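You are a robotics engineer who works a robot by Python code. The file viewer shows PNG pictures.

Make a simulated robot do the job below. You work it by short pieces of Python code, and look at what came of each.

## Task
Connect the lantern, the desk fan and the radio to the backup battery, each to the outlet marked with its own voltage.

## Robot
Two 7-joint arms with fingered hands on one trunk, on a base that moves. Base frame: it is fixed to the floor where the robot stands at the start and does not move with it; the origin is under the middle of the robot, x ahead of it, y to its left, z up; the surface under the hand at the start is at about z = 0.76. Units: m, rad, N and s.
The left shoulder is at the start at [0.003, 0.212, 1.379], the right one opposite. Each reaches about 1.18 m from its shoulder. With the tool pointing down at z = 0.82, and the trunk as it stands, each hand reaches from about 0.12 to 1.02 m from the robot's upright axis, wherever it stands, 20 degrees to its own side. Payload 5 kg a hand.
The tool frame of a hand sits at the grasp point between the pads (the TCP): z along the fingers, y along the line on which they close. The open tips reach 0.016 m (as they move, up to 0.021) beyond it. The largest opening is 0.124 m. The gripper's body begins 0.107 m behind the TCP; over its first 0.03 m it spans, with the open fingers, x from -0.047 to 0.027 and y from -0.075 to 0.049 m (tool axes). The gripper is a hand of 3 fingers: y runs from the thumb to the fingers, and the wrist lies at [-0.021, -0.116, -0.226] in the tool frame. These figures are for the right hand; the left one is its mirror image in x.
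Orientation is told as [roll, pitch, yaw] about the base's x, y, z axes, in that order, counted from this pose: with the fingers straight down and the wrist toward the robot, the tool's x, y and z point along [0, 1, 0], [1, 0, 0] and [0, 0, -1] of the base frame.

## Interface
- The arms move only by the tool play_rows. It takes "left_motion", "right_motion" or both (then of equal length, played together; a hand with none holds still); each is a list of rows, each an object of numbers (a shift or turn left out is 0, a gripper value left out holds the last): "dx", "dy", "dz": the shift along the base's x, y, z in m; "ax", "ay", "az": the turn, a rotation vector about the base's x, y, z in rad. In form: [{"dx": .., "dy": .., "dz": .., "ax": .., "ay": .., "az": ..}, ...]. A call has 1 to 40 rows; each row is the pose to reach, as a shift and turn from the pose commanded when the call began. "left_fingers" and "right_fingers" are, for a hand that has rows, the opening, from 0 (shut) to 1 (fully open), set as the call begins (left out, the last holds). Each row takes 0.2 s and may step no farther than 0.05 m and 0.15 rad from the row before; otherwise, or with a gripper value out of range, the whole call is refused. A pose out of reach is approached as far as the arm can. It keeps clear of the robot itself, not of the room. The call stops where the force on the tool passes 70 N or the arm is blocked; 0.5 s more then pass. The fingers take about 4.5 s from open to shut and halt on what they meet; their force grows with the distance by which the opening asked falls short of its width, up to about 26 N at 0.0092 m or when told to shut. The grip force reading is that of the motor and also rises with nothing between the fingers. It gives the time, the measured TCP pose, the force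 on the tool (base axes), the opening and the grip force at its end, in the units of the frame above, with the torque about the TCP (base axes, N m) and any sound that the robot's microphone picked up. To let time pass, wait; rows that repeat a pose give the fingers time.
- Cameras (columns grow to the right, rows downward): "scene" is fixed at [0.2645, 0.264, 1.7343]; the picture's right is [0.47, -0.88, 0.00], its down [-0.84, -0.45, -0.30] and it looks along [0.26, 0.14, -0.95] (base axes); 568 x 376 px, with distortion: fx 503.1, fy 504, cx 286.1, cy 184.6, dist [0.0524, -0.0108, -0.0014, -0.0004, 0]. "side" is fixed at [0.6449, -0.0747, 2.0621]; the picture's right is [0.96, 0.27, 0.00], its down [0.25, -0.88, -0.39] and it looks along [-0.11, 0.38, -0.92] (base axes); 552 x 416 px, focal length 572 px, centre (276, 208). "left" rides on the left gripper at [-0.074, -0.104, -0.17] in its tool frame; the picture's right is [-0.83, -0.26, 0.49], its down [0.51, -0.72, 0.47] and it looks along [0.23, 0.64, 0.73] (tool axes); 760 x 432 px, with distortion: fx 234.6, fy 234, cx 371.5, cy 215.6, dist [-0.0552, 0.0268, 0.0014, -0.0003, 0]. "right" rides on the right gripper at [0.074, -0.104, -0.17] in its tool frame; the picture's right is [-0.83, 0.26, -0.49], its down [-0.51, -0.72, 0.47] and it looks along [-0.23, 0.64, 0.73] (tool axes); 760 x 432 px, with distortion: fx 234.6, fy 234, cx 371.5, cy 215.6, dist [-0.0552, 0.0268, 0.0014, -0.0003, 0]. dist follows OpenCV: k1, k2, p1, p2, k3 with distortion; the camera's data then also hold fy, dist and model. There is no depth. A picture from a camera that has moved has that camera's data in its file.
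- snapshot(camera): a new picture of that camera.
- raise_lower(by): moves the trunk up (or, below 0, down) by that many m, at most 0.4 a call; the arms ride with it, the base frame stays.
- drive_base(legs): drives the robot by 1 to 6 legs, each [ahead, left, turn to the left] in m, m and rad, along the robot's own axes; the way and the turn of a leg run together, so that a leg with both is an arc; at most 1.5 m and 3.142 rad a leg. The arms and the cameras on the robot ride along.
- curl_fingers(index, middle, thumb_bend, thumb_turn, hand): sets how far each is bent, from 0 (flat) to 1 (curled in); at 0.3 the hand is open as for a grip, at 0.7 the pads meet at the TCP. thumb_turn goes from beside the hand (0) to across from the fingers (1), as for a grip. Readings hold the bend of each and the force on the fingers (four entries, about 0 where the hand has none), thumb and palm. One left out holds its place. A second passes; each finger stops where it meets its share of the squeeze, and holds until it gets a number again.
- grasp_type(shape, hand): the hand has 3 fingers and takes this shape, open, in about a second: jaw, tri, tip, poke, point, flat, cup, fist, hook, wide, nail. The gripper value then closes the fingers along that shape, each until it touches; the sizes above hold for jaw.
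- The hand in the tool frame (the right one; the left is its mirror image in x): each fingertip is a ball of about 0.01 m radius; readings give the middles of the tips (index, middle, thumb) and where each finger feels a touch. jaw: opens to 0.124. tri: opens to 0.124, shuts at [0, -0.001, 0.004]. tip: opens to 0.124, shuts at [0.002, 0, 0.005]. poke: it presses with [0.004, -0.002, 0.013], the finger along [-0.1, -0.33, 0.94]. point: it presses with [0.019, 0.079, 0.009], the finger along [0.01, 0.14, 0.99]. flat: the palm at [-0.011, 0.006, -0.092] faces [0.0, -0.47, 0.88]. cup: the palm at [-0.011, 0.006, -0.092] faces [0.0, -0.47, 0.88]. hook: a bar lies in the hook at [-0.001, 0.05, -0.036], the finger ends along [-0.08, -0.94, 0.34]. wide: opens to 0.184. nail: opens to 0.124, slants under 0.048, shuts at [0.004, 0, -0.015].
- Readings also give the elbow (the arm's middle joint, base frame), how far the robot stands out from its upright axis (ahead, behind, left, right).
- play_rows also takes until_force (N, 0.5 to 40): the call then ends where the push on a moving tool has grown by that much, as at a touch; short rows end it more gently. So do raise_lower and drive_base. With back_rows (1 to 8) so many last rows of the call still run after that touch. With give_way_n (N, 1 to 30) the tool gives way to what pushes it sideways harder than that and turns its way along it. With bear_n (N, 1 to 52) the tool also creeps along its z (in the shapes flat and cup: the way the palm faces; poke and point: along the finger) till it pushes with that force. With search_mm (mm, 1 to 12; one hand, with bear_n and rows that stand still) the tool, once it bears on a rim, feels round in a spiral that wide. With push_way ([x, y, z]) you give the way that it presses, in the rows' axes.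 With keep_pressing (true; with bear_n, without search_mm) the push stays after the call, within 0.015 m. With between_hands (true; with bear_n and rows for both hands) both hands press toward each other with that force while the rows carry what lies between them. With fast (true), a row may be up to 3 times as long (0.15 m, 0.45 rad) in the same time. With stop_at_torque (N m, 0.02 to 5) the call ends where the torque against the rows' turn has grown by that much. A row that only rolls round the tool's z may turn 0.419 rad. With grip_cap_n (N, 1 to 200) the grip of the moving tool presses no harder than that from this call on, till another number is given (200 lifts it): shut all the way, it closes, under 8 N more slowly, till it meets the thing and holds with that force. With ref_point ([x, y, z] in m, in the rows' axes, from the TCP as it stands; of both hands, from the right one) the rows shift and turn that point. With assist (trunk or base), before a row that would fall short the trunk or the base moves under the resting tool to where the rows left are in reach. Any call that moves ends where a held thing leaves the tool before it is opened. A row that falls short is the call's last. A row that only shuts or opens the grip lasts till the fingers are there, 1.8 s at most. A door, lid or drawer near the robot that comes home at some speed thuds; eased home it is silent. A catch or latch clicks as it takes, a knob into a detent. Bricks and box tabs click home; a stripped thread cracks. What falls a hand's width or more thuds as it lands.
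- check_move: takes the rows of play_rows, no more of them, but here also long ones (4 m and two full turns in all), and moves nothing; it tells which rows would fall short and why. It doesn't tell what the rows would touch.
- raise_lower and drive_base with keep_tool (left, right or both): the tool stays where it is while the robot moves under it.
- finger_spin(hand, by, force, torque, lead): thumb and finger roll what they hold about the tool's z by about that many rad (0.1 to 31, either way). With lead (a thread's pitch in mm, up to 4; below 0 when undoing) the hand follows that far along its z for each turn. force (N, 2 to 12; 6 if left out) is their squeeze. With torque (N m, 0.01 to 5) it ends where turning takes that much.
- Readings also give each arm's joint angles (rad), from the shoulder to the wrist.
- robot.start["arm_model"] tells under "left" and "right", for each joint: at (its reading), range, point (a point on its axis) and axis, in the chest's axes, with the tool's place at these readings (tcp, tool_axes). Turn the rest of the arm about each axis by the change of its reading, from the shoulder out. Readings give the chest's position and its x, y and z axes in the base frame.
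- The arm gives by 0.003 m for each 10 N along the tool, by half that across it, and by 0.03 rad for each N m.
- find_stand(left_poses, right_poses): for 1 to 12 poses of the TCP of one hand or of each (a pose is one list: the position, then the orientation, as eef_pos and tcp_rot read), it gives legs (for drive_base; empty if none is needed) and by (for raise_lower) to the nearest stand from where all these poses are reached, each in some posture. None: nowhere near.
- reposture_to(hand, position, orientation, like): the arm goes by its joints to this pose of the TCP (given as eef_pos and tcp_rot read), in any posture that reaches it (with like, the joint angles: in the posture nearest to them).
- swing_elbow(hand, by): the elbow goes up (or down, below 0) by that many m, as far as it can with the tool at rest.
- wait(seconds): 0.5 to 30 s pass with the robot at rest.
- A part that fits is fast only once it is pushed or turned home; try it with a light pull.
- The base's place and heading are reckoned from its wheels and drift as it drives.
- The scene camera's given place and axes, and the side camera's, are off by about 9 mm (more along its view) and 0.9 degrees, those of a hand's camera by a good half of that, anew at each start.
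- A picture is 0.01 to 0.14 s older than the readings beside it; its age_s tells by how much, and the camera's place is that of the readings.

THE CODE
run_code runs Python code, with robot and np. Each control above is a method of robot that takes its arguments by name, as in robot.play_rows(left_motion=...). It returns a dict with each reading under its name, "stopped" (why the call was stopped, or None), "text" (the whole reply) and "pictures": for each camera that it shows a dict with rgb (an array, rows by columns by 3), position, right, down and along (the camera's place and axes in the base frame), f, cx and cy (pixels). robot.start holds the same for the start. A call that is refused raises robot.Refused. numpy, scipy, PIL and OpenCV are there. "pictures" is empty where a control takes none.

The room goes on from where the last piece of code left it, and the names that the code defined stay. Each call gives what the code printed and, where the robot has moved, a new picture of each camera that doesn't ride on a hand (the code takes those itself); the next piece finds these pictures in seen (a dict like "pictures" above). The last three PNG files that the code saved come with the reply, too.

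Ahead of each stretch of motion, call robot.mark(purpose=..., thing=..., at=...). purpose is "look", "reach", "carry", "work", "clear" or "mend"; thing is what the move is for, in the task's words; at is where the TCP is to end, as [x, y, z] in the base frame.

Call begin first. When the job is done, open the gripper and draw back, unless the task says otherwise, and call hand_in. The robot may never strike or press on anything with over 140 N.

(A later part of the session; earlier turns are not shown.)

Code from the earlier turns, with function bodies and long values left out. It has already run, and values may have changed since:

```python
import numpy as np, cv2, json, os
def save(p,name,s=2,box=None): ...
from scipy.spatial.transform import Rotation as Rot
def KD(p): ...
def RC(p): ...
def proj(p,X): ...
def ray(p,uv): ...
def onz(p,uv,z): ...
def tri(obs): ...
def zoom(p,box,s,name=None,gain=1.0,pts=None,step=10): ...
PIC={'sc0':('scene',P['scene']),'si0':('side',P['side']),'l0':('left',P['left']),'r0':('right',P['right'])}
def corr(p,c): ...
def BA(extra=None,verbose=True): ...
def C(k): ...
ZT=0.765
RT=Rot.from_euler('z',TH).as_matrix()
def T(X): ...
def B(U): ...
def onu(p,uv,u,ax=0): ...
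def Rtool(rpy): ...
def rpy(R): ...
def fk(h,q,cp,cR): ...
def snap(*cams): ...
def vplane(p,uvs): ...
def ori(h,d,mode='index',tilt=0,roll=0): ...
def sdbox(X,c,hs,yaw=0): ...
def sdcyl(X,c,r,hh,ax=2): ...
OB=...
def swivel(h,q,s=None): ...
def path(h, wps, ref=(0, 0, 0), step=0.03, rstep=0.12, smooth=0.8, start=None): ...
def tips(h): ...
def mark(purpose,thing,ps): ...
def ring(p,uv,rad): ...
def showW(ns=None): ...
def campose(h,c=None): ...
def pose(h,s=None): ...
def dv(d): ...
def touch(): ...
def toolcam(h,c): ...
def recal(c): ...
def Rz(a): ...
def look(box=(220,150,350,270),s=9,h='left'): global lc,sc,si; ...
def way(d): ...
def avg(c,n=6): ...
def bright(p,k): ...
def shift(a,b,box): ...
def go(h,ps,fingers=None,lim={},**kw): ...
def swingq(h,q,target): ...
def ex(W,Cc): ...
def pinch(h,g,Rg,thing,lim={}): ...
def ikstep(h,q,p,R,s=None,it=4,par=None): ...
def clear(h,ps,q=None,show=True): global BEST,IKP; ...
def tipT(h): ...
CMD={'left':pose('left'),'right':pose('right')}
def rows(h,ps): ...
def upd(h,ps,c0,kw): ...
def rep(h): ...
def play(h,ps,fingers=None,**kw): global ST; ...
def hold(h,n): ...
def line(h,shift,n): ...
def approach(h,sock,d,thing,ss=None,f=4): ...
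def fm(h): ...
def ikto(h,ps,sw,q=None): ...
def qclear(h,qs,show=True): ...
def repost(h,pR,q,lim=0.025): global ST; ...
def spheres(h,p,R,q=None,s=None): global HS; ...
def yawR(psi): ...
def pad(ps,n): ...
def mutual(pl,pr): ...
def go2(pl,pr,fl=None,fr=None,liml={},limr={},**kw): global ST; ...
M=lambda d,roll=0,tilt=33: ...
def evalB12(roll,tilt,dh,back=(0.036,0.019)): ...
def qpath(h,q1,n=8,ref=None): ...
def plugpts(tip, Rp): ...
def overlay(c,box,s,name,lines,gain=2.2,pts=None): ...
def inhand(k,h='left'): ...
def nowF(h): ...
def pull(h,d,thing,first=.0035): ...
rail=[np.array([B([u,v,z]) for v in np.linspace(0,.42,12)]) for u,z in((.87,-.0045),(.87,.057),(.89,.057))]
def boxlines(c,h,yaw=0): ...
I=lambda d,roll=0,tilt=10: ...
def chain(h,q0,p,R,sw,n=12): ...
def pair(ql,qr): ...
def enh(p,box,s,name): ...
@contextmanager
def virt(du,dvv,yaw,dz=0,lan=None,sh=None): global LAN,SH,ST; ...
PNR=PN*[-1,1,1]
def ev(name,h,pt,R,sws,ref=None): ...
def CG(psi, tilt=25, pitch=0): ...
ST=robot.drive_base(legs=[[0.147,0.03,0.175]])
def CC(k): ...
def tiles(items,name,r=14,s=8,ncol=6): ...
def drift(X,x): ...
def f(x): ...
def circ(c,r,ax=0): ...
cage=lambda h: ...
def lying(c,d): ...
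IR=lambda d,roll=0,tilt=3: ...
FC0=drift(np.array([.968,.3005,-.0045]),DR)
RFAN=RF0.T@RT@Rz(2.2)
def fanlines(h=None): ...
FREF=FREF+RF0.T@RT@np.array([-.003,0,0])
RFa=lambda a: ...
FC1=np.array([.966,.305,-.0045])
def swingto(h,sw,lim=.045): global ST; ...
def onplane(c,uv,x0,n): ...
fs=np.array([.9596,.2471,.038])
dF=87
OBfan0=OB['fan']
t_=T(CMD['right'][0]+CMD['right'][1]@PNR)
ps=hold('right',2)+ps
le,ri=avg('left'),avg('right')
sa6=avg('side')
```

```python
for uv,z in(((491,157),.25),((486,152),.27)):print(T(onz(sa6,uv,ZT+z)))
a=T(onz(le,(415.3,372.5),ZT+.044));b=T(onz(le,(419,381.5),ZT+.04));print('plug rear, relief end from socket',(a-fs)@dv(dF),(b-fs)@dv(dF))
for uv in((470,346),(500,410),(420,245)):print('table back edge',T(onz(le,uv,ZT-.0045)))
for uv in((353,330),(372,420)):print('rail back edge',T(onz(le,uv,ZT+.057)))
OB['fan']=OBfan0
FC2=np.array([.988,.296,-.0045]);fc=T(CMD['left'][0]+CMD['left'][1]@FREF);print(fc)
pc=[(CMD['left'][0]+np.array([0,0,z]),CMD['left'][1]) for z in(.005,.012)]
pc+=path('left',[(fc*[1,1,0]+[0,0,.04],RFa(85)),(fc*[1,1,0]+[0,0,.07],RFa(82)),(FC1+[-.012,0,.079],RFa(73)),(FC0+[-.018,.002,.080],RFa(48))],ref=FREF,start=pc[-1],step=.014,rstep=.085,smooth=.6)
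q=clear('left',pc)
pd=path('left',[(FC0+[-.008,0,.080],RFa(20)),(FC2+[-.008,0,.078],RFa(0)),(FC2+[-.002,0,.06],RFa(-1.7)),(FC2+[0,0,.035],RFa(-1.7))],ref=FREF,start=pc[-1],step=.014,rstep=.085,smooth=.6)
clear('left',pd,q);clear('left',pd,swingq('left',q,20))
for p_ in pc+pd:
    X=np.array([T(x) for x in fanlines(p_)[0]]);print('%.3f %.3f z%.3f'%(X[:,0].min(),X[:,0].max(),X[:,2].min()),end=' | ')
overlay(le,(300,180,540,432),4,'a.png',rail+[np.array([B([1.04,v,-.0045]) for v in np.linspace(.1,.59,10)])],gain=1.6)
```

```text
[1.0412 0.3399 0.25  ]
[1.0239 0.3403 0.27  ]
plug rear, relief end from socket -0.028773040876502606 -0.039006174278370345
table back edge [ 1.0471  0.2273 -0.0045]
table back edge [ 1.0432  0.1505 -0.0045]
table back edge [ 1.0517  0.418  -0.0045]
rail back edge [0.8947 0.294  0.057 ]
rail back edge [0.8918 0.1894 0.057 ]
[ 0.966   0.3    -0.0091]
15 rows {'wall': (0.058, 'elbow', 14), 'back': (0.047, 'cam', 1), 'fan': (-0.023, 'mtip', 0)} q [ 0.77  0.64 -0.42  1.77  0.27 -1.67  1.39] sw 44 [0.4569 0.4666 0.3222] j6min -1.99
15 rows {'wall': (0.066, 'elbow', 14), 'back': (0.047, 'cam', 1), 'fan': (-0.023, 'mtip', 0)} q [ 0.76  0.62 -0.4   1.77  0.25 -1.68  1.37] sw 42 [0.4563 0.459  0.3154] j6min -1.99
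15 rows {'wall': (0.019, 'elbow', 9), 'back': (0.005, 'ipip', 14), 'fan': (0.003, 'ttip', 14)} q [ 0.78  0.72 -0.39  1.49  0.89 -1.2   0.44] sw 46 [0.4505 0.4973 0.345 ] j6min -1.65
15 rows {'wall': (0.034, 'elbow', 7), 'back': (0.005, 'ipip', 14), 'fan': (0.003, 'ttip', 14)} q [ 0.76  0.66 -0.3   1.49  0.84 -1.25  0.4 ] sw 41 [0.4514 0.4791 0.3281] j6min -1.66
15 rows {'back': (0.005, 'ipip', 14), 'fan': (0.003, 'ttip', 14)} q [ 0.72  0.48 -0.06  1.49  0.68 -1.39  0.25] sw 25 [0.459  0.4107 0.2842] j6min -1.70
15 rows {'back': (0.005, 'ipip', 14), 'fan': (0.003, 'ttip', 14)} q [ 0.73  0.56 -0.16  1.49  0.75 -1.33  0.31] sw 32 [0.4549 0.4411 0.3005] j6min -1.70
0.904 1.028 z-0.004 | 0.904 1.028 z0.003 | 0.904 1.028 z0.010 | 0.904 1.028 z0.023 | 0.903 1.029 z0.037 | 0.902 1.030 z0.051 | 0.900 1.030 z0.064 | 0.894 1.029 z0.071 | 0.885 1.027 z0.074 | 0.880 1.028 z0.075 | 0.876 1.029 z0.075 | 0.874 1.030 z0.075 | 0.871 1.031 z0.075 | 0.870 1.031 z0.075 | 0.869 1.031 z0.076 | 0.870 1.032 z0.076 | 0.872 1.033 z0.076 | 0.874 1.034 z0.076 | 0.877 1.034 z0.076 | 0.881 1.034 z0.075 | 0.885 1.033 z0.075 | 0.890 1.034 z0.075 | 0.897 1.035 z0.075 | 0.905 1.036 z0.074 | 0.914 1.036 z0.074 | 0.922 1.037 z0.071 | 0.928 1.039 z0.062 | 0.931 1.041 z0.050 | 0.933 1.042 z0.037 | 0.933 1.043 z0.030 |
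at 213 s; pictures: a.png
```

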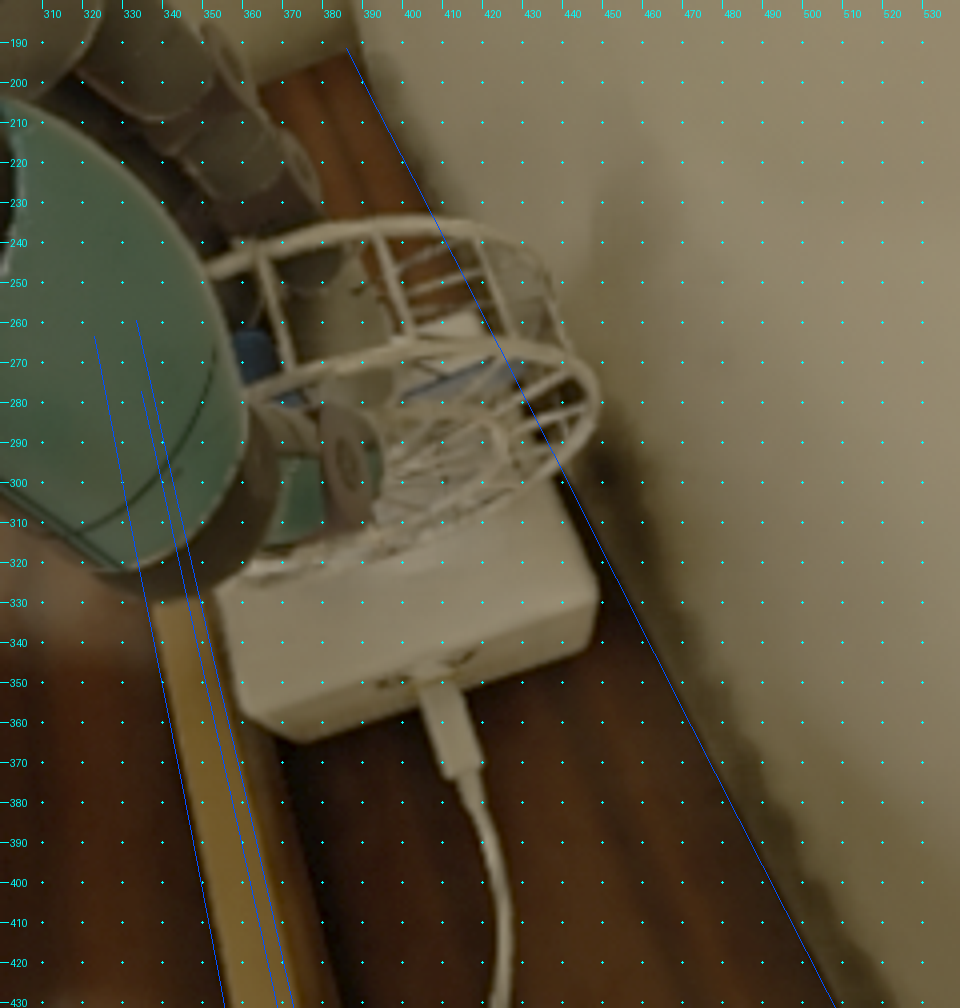

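```python
tc=toolcam('left',PIC['f11'])
zoom(PIC['f5'],(310,150,400,260),10,'a.png',gain=2.2)
for uv in((349,184),(356,193),(362,202),(370,214),(374,222),(378,230)):
    print(uv,[onplane(tc,uv,np.array([x,0,0]),np.array([1.,0,0])).round(4) for x in(-.016,-.02)])
zoom(PIC['y4'],(310,150,400,260),10,'b.png',gain=2.4)
```

```text
(349, 184) [array([-0.016 ,  0.0672, -0.0362]), array([-0.02  ,  0.0554, -0.0457])]
(356, 193) [array([-0.016 ,  0.0627, -0.026 ]), array([-0.02  ,  0.0512, -0.0363])]
(362, 202) [array([-0.016 ,  0.056 , -0.0181]), array([-0.02  ,  0.0449, -0.0289])]
(370, 214) [array([-0.016 ,  0.0469, -0.0074]), array([-0.02  ,  0.0365, -0.019 ])]
(374, 222) [array([-0.016 ,  0.0385, -0.004 ]), array([-0.02  ,  0.0287, -0.0159])]
(378, 230) [array([-0.016 ,  0.0303, -0.0007]), array([-0.02  ,  0.0211, -0.0128])]
at 213 s; pictures: a.png, b.png
```

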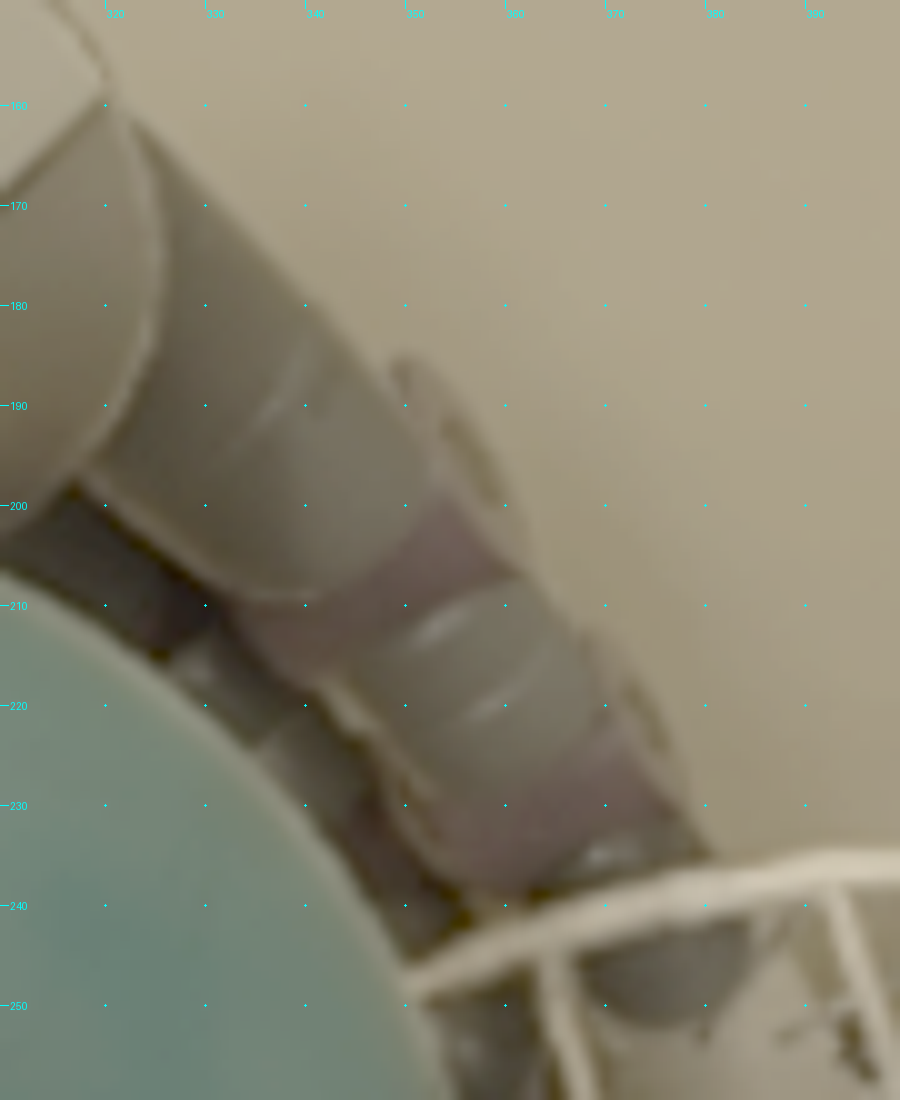

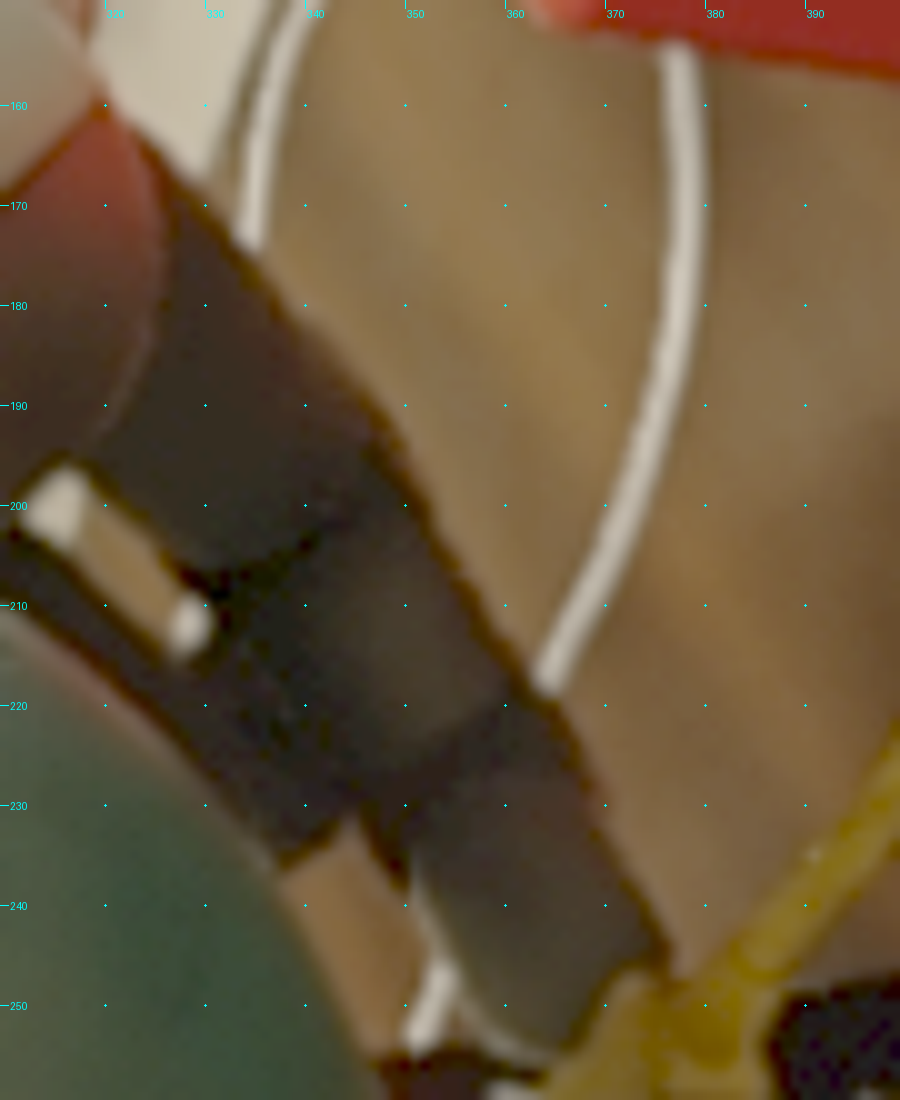

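```python
mark('carry','desk fan',pd);go('left',pc,lim=dict(fan=-1));touch();fm('left')
print(T(pose('left')[0]+pose('left')[1]@FREF))
swingto('left',22)
le,ri=avg('left'),avg('right');PIC['f12']=le;PIC['w11']=ri
overlay(le,(300,180,540,432),4,'a.png',fanlines()+rail,gain=1.6)
overlay(ri,(60,0,460,432),3,'b.png',fanlines(),gain=1.3)
```

```text
15 rows {'wall': (0.058, 'elbow', 14), 'back': (0.047, 'cam', 1), 'fan': (-0.023, 'mtip', 0)} q [ 0.77  0.64 -0.42  1.77  0.27 -1.67  1.39] sw 44 [0.4569 0.4666 0.3222] j6min -1.99
15 rows {'wall': (0.066, 'elbow', 14), 'back': (0.047, 'cam', 1), 'fan': (-0.023, 'mtip', 0)} q [ 0.76  0.62 -0.4   1.77  0.25 -1.68  1.37] sw 42 [0.4563 0.459  0.3154] j6min -1.99
left t 216.7 stop  | mid [0.9446 0.2873 0.2938] F [-0.3  0.6 -9.2] open 0.026 [14.4, 7.1, 0.0, 0.0, 21.8, 0.0]
  q [0.754, 0.634, -0.422, 1.777, 0.255, -1.667, 1.393] sw 43 [0.4548 0.466  0.3155]
  err [-0.0007  0.0003 -0.0099] [ 0.0039  0.0005 -0.0032]
['left_touch: [[-0.0084, 0.0155, 0.0053], [0.0164, 0.0152, 0.005], [0.0005, -0.0184, 0.0038]]']
tool F,M [3.3642 0.2503 8.5831] [0.0984 0.032  0.    ]
[0.9491 0.3008 0.0656]
{'back': (0.054, 'itip', 1), 'fan': (0.037, 'mtip', 3)} [ 0.67  0.37 -0.13  1.78  0.   -1.7   1.1 ] sw 22 [0.4506 0.3632 0.2503]
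by -0.06523783922170834
left t 218.0 stop  | mid [0.9454 0.2865 0.2968] F [ 0.3  0.2 -9.6] open 0.0262 [14.7, 7.2, 0.0, 0.0, 21.8, 0.1]
  q [0.674, 0.387, -0.147, 1.777, 0.021, -1.705, 1.117] sw 24 [0.451  0.3696 0.2547]
  err [-0.0008 -0.0004 -0.0072]
at 219 s; pictures: scene, side, a.png, b.png
```

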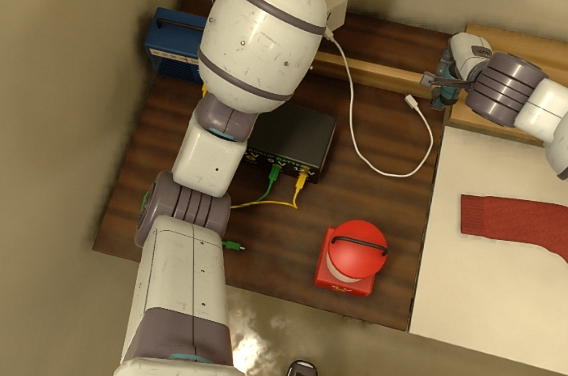

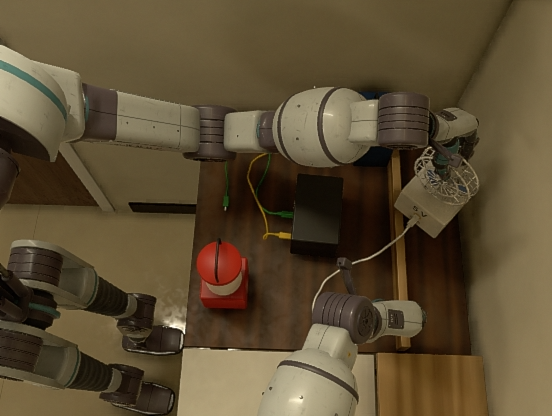

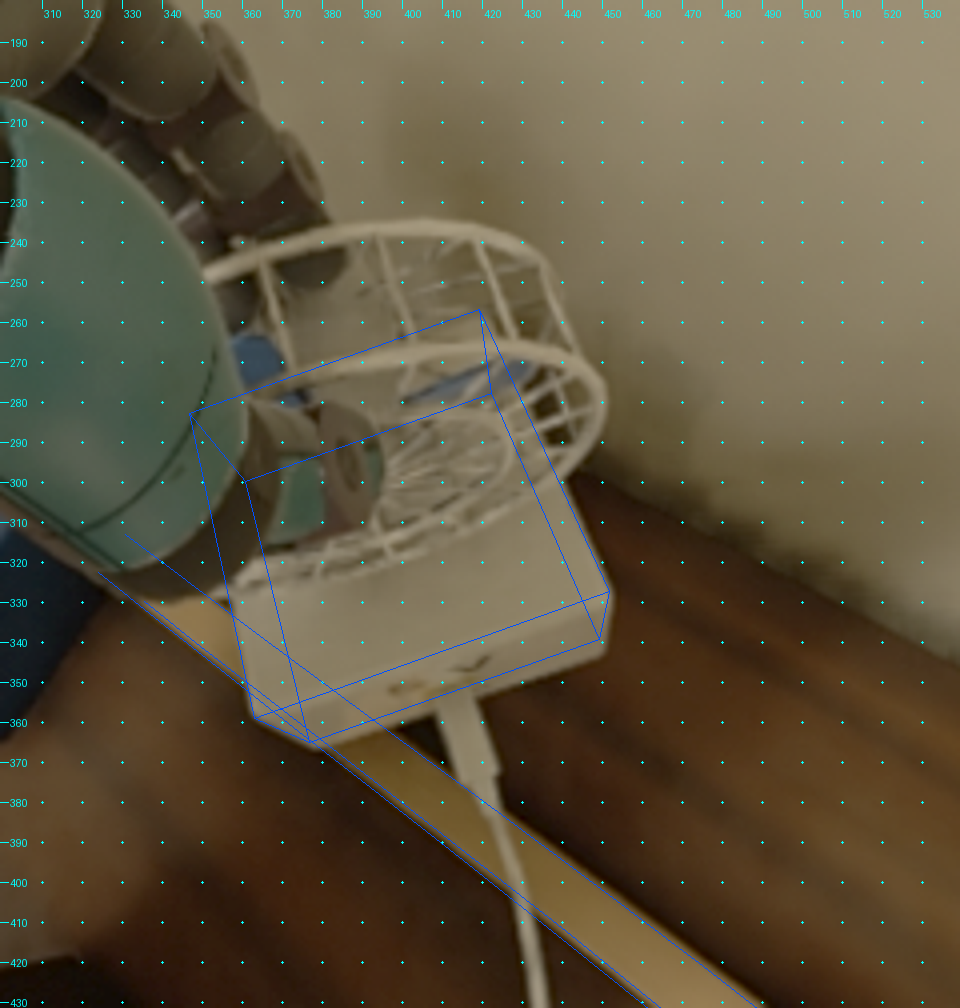

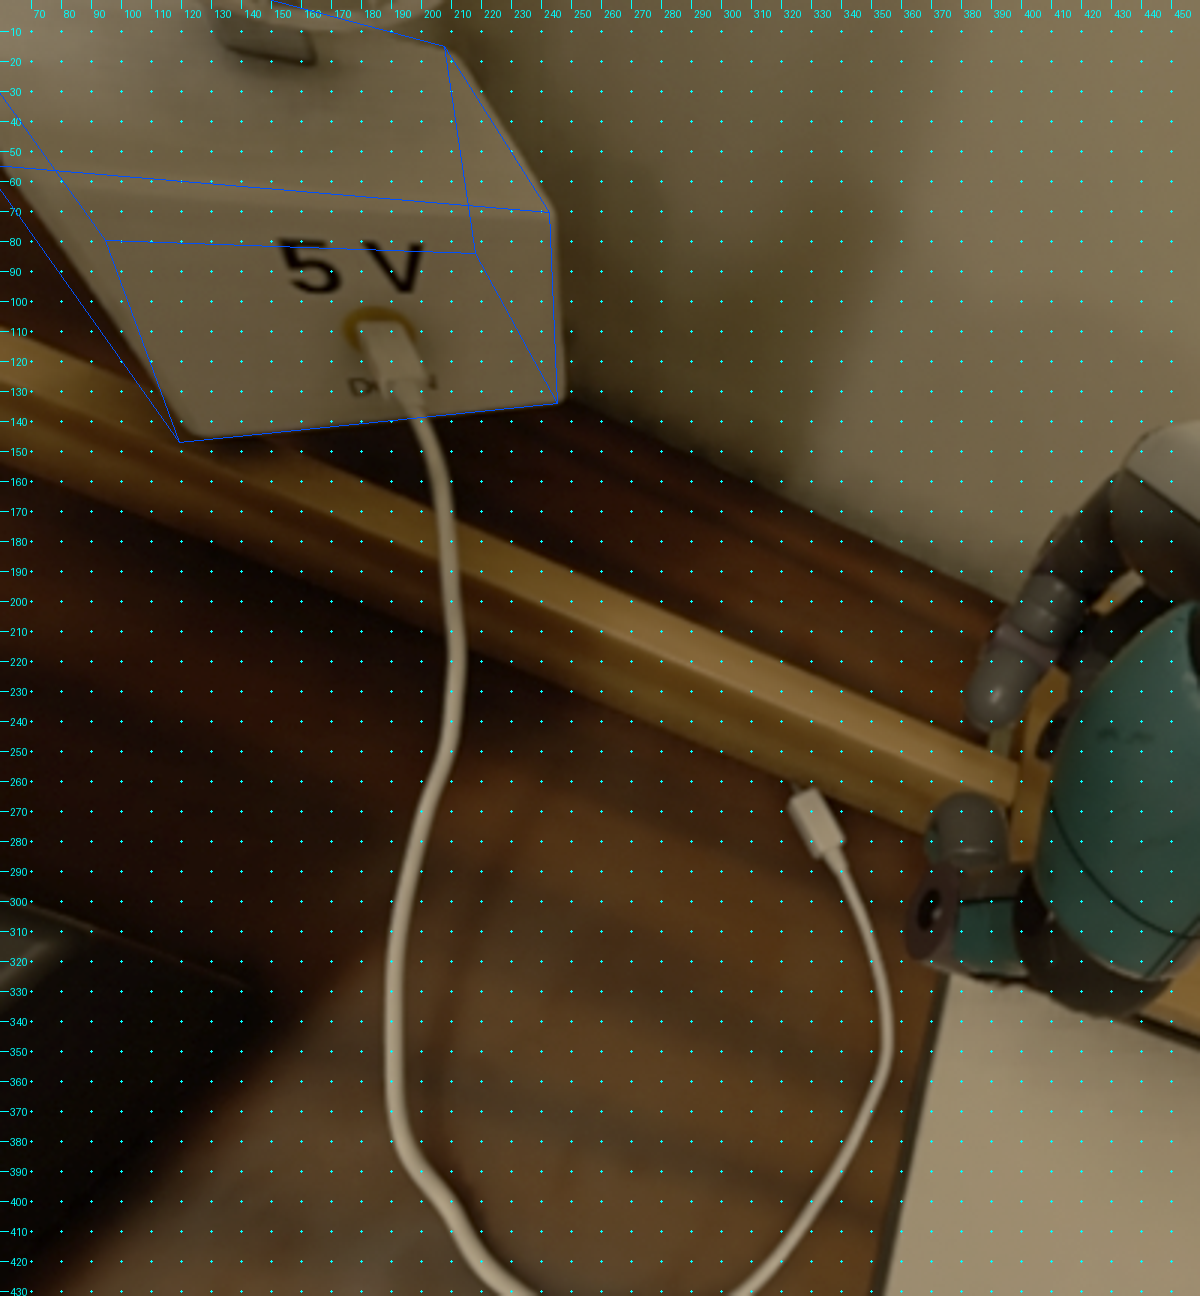

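```python
CMD['left']=pose('left');FREF=FREF+RFAN@np.array([0,-.002,0])
TL=lambda a:Rot.from_rotvec(-np.radians(a)*RT[:,1]).as_matrix()
RE=TL(2.3)@RFa(-1.7)
pd=path('left',[(FC0+[-.008,-.002,.078],RFa(20)),(FC2+[-.009,0,.077],TL(1)@RFa(0)),(FC2+[-.003,0,.06],RE),(FC2+[-.001,0,.038],RE)],ref=FREF,start=CMD['left'],step=.014,rstep=.085,smooth=.6)
for p_ in pd:
    X=np.array([T(x) for x in fanlines(p_)[0]]);print('%.3f %.3f z%.3f tcp %.3f'%(X[:,0].min(),X[:,0].max(),X[:,2].min(),T(p_[0])[0]),end=' | ')
mark('carry','desk fan',pd);go('left',pd,lim=dict(fan=-1));touch();fm('left')
le,ri=avg('left'),avg('right');PIC['f13']=le;PIC['w12']=ri
overlay(le,(330,230,490,432),5,'a.png',fanlines()+rail,gain=1.6)
overlay(ri,(100,40,280,200),6,'b.png',fanlines()+rail,gain=1.3)
zoom(avg('side'),(370,130,510,260),8,'c.png',gain=1.3)
```

```text
0.871 1.032 z0.067 tcp 0.943 | 0.873 1.034 z0.068 tcp 0.944 | 0.875 1.034 z0.069 tcp 0.945 | 0.878 1.034 z0.070 tcp 0.946 | 0.882 1.034 z0.072 tcp 0.947 | 0.886 1.033 z0.073 tcp 0.949 | 0.892 1.034 z0.073 tcp 0.951 | 0.900 1.035 z0.073 tcp 0.955 | 0.909 1.035 z0.072 tcp 0.958 | 0.917 1.036 z0.071 tcp 0.962 | 0.925 1.037 z0.064 tcp 0.964 | 0.930 1.039 z0.052 tcp 0.965 | 0.932 1.041 z0.038 tcp 0.966 | 0.933 1.041 z0.031 tcp 0.967 | 14 rows {'back': (0.017, 'mpip', 13), 'fan': (0.004, 'ttip', 13)} q [ 0.68  0.53 -0.09  1.55  0.71 -1.34  0.29] sw 29 [0.4422 0.434  0.2823] j6min -1.69
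14 rows {'wall': (0.067, 'elbow', 10), 'back': (0.017, 'mpip', 13), 'fan': (0.004, 'ttip', 13)} q [ 0.69  0.59 -0.16  1.55  0.76 -1.29  0.34] sw 34 [0.4395 0.4558 0.2955] j6min -1.69
left t 222.0 stop  | mid [0.9636 0.2912 0.2629] F [ -0.4   0.9 -10.3] open 0.0262 [15.0, 6.7, 0.0, 0.1, 21.7, 0.1]
  q [0.681, 0.522, -0.086, 1.559, 0.709, -1.351, 0.288] sw 28 [0.4432 0.4313 0.2805]
  err [-0.0015 -0.0007  0.0024] [-0.0026  0.0053  0.0006]
['left_touch: [[-0.009, 0.0147, 0.0044], [0.0155, 0.0143, 0.0035], [-0.0016, -0.0186, 0.004]]']
tool F,M [ 4.0754 -0.7415  9.4832] [ 0.1071  0.0585 -0.0224]
at 222 s; pictures: scene, side, a.png, b.png, c.png
```

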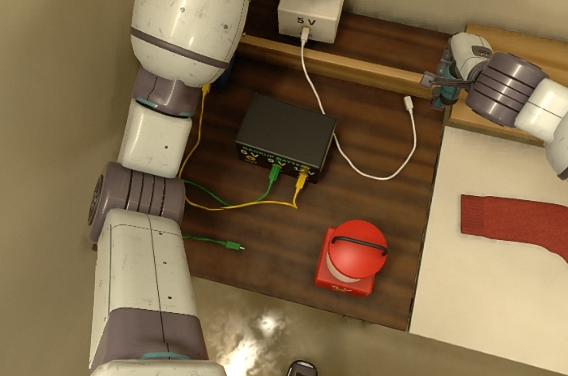

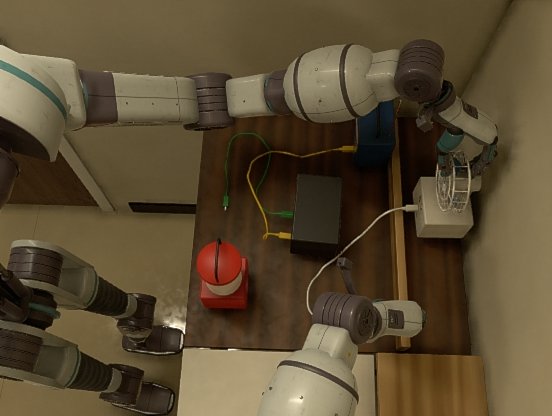

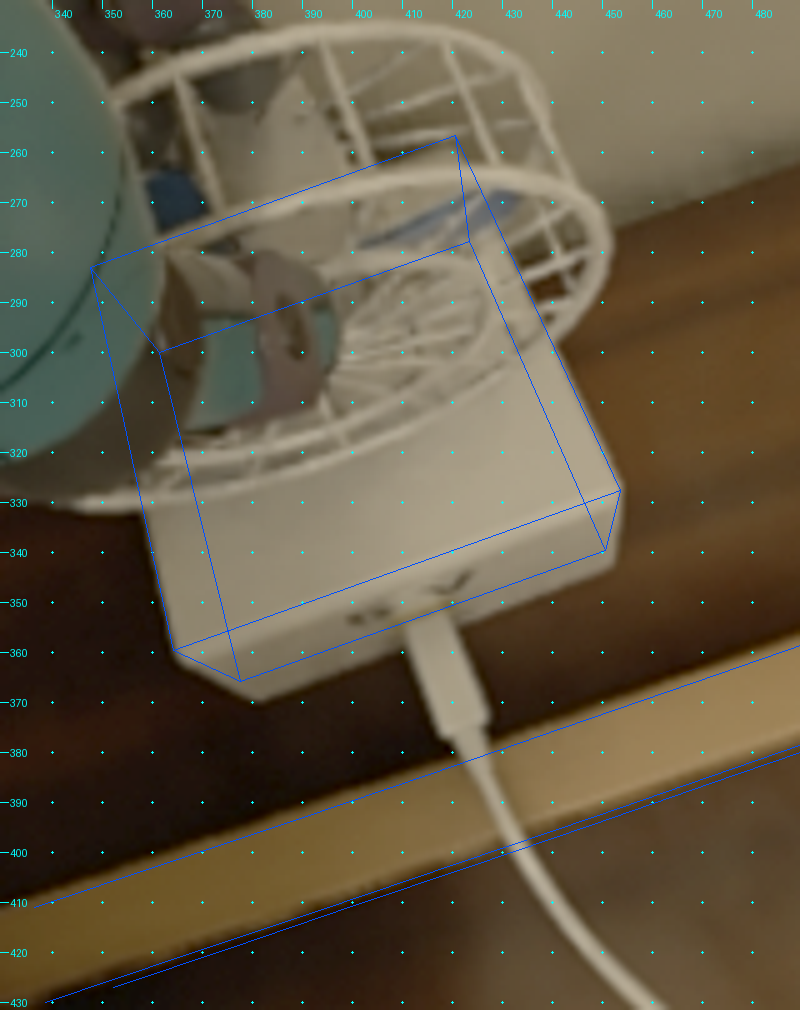

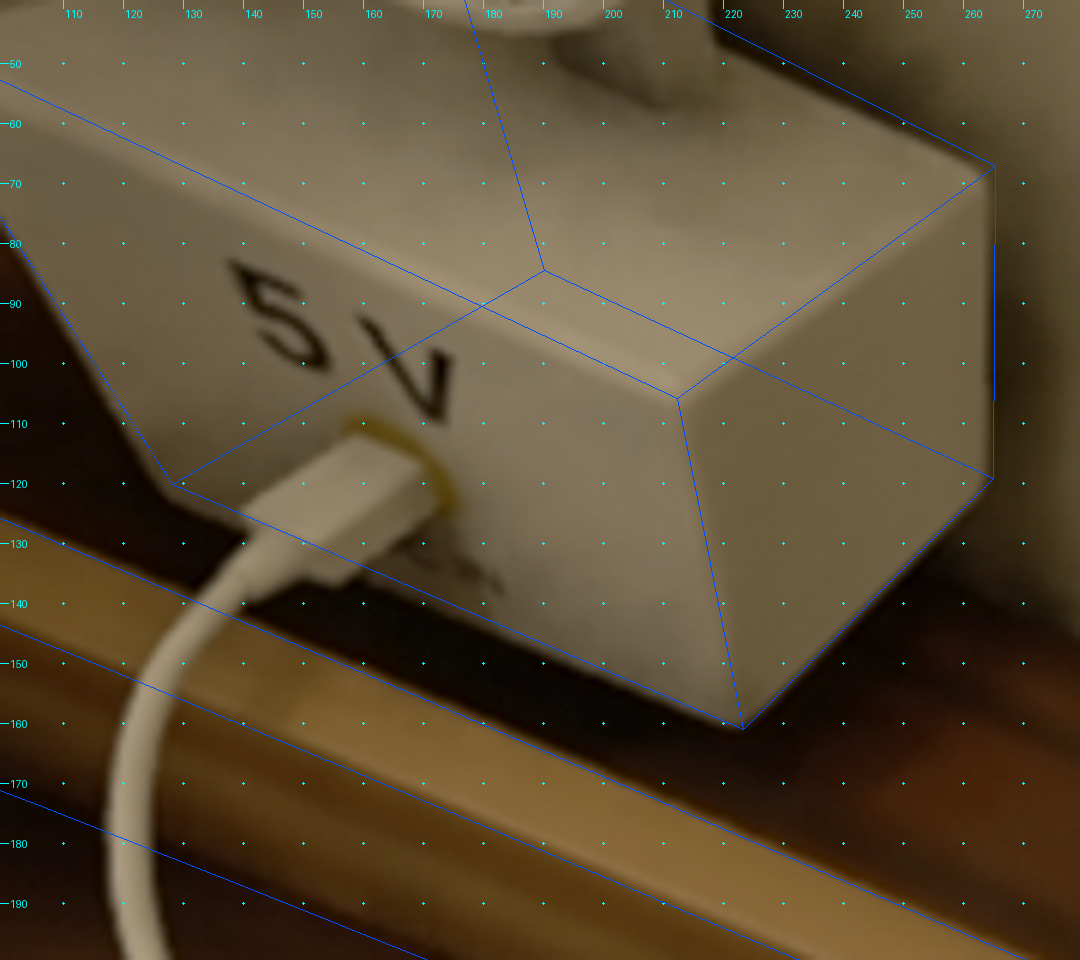

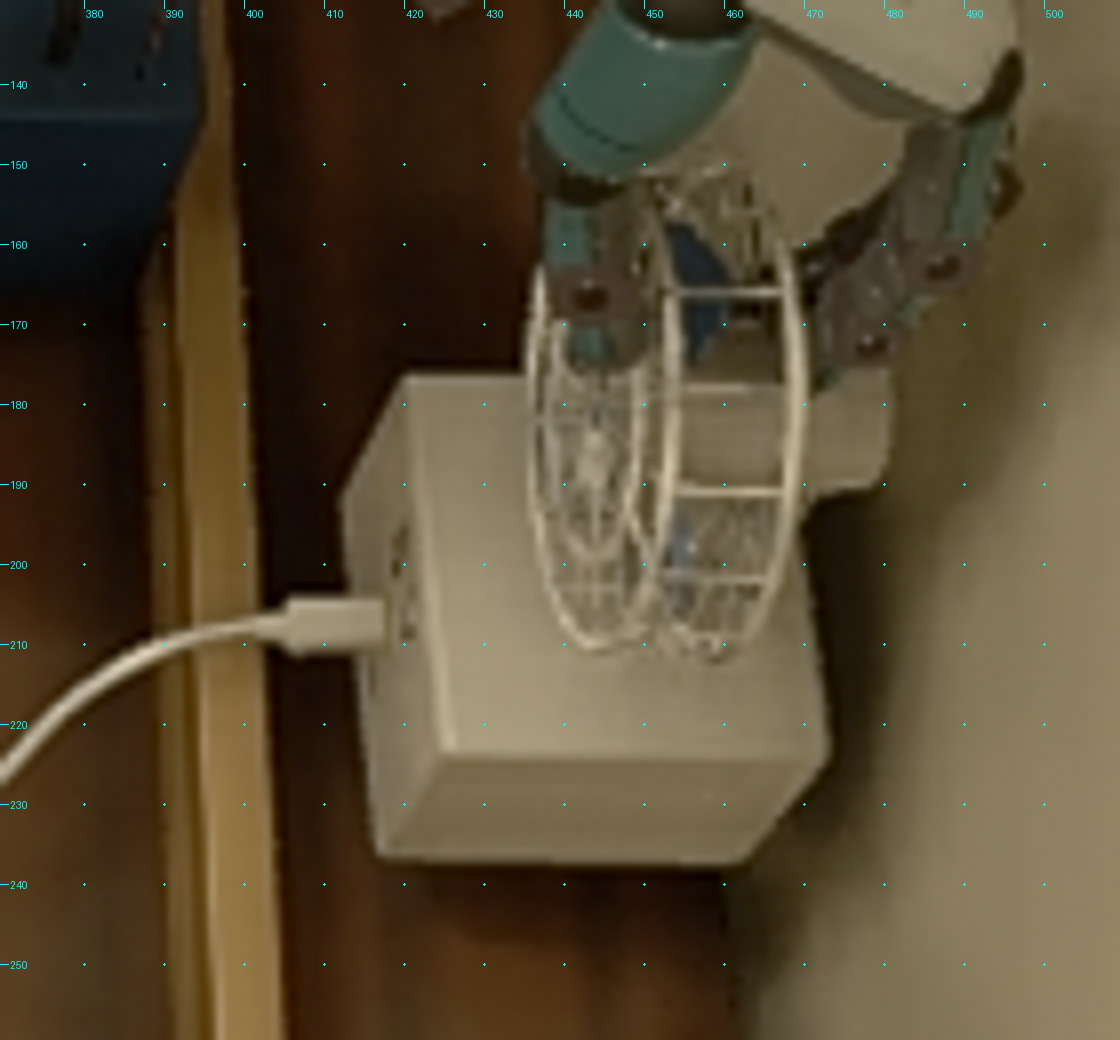

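```python
sa7=avg('side');print(T(onz(sa7,(492.5,163),ZT+.302)),T(onz(sa7,(463,237.5),ZT+.037)),T(onz(sa7,(473,224),ZT+.12)),T(onz(sa7,(405.5,207.5),ZT+.077)))
p0,R0_=CMD['left']
ps=[(p0+RT@np.array([.002*t,0,-.006*t]),TL(3.0*t)@R0_) for t in(.25,.6,1)]
ps+=[(ps[-1][0]+np.array([0,0,-z]),ps[-1][1]) for z in(.004,.008,.012,.016)]
mark('carry','desk fan',ps);go('left',ps,lim=dict(fan=-1),until_force=3.5);touch();fm('left')
le,ri=avg('left'),avg('right');PIC['f14']=le;PIC['w13']=ri
zoom(le,(350,310,480,432),7,'a.png',gain=1.6)
zoom(ri,(100,60,280,210),6,'b.png',gain=1.5)
zoom(avg('side'),(370,130,510,260),8,'c.png',gain=1.3)
```

```text
[1.0213 0.2984 0.302 ] [1.0388 0.2375 0.037 ] [1.0358 0.2397 0.12  ] [0.8973 0.2925 0.077 ]
7 rows {'back': (0.017, 'mpip', 0), 'fan': (-0.012, 'ttip', 4)} q [ 0.63  0.51 -0.07  1.56  0.69 -1.26  0.26] sw 29 [0.4273 0.4291 0.2669] j6min -1.33
7 rows {'back': (0.017, 'mpip', 0), 'fan': (-0.012, 'ttip', 4)} q [ 0.63  0.52 -0.08  1.56  0.7  -1.25  0.26] sw 29 [0.427  0.4318 0.2683] j6min -1.33
left t 223.9 stop  | mid [0.967  0.2929 0.2393] F [ 1.   0.4 -7.4] open 0.0262 [15.4, 7.3, 0.0, 0.0, 22.4, 0.1]
  q [0.635, 0.513, -0.075, 1.56, 0.695, -1.265, 0.262] sw 29 [0.4283 0.4289 0.2677]
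  err [0.0004 0.0004 0.0003] [-0.0026  0.0072  0.003 ]
['left_touch: [[-0.0082, 0.0154, 0.005], [0.015, 0.0151, 0.0036], [-0.0008, -0.0184, 0.0039]]']
tool F,M [2.6588 0.3873 6.9793] [ 0.1627  0.0371 -0.0711]
at 224 s; pictures: scene, side, a.png, b.png, c.png
```

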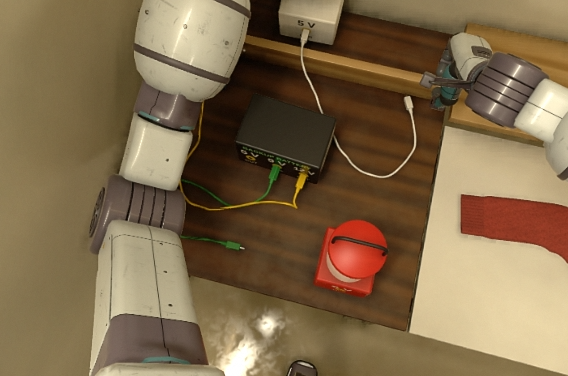

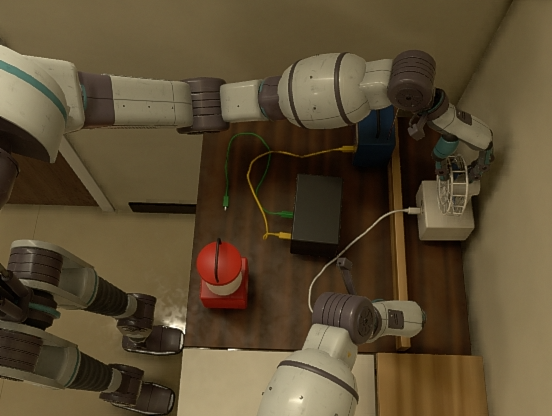

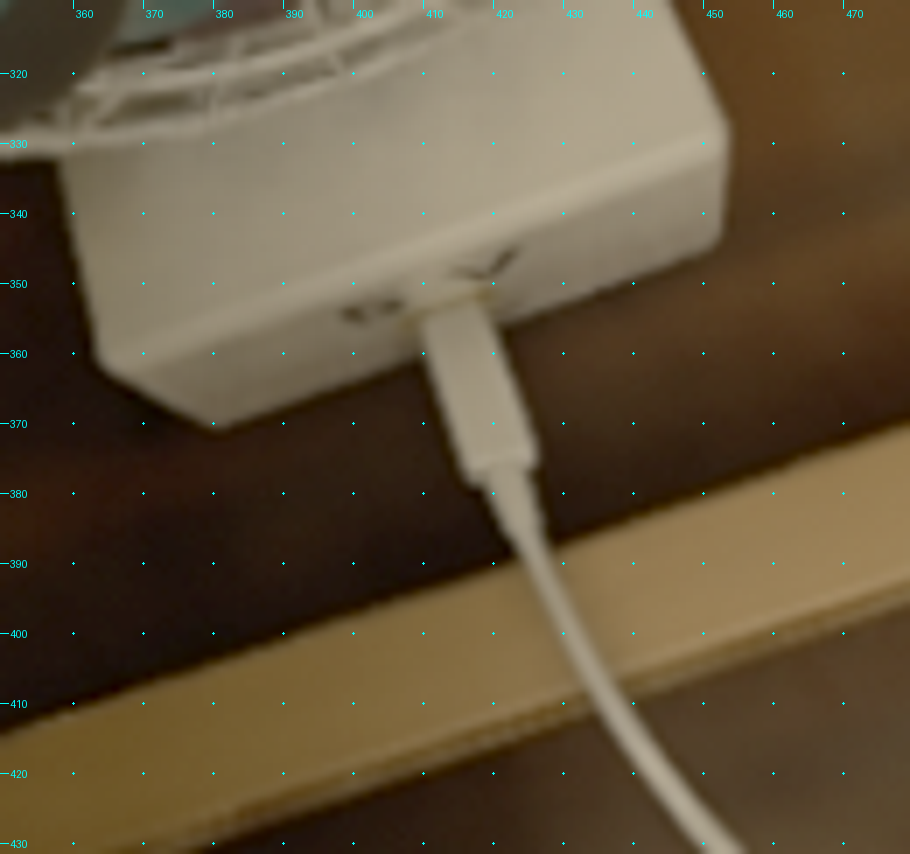

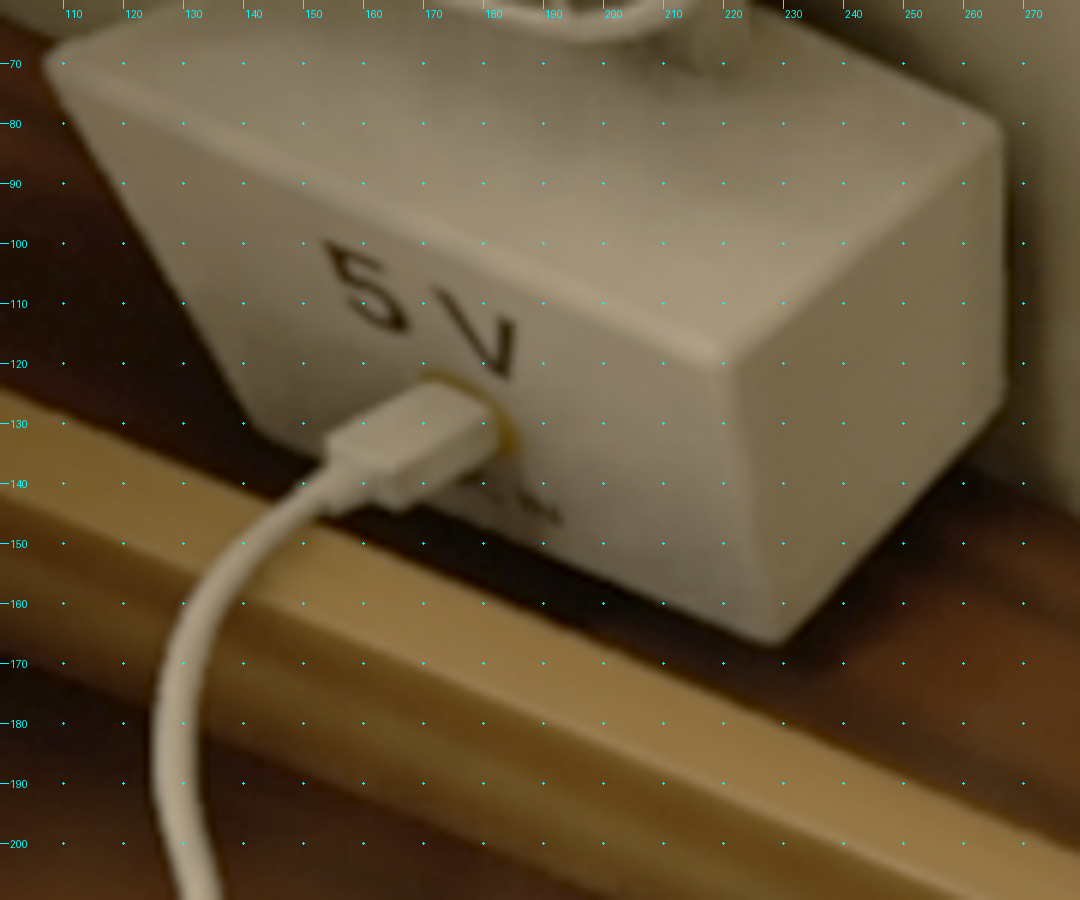

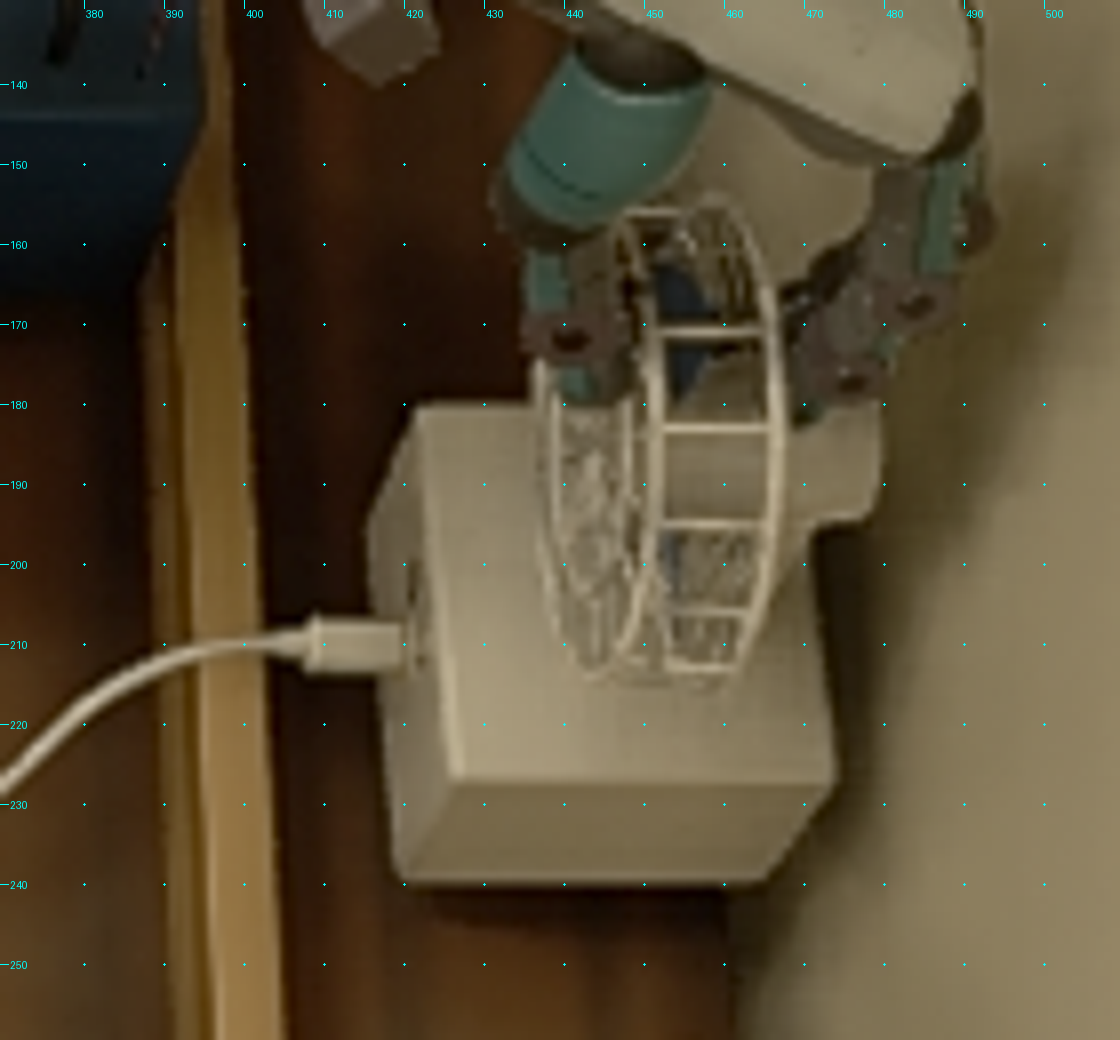

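```python
p0,R0_=CMD['left'];piv=B([1.046,.296,.014])
ps=[(piv+TL(-2*t)@(p0-piv)+np.array([0,0,-.009*t]),TL(-2*t)@R0_) for t in(.25,.5,.75,1)]
ps+=[ps[-1]]*2
go('left',ps,lim=dict(fan=-1,back=.004),until_force=3.5);touch();fm('left');print(np.array(ST.get('left_mean force',[0,0,0]))@RT)
le,ri=avg('left'),avg('right');PIC['f15']=le;PIC['w14']=ri
zoom(le,(350,310,480,432),7,'a.png',gain=1.6)
zoom(ri,(100,60,280,210),6,'b.png',gain=1.5)
```

```text
6 rows {'back': (0.008, 'mpip', 5), 'fan': (-0.019, 'ttip', 5)} q [ 0.66  0.51 -0.09  1.51  0.7  -1.27  0.25] sw 28 [0.4385 0.425  0.2731] j6min -1.27
6 rows {'back': (0.008, 'mpip', 5), 'fan': (-0.019, 'ttip', 5)} q [ 0.66  0.51 -0.09  1.51  0.7  -1.27  0.25] sw 29 [0.4384 0.4264 0.2738] j6min -1.27
left t 225.2 stop  | mid [0.976  0.2931 0.2337] F [-1.3  1.  -6.9] open 0.0267 [15.6, 7.5, 0.1, 0.0, 23.0, 0.0]
  q [0.667, 0.506, -0.089, 1.511, 0.698, -1.278, 0.257] sw 28 [0.4397 0.4247 0.2738]
  err [0.0006 0.0003 0.0005] [-0.0037  0.0032  0.0024]
['left_touch: [[-0.0092, 0.0148, 0.0057], [0.015, 0.0149, 0.0035], [-0.0005, -0.0191, 0.0036]]']
tool F,M [ 3.1295 -1.6505  6.1508] [ 0.2434 -0.0046 -0.0908]
[ 0.7131  0.089  -7.04  ]
at 225 s; pictures: scene, side, a.png, b.png
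```

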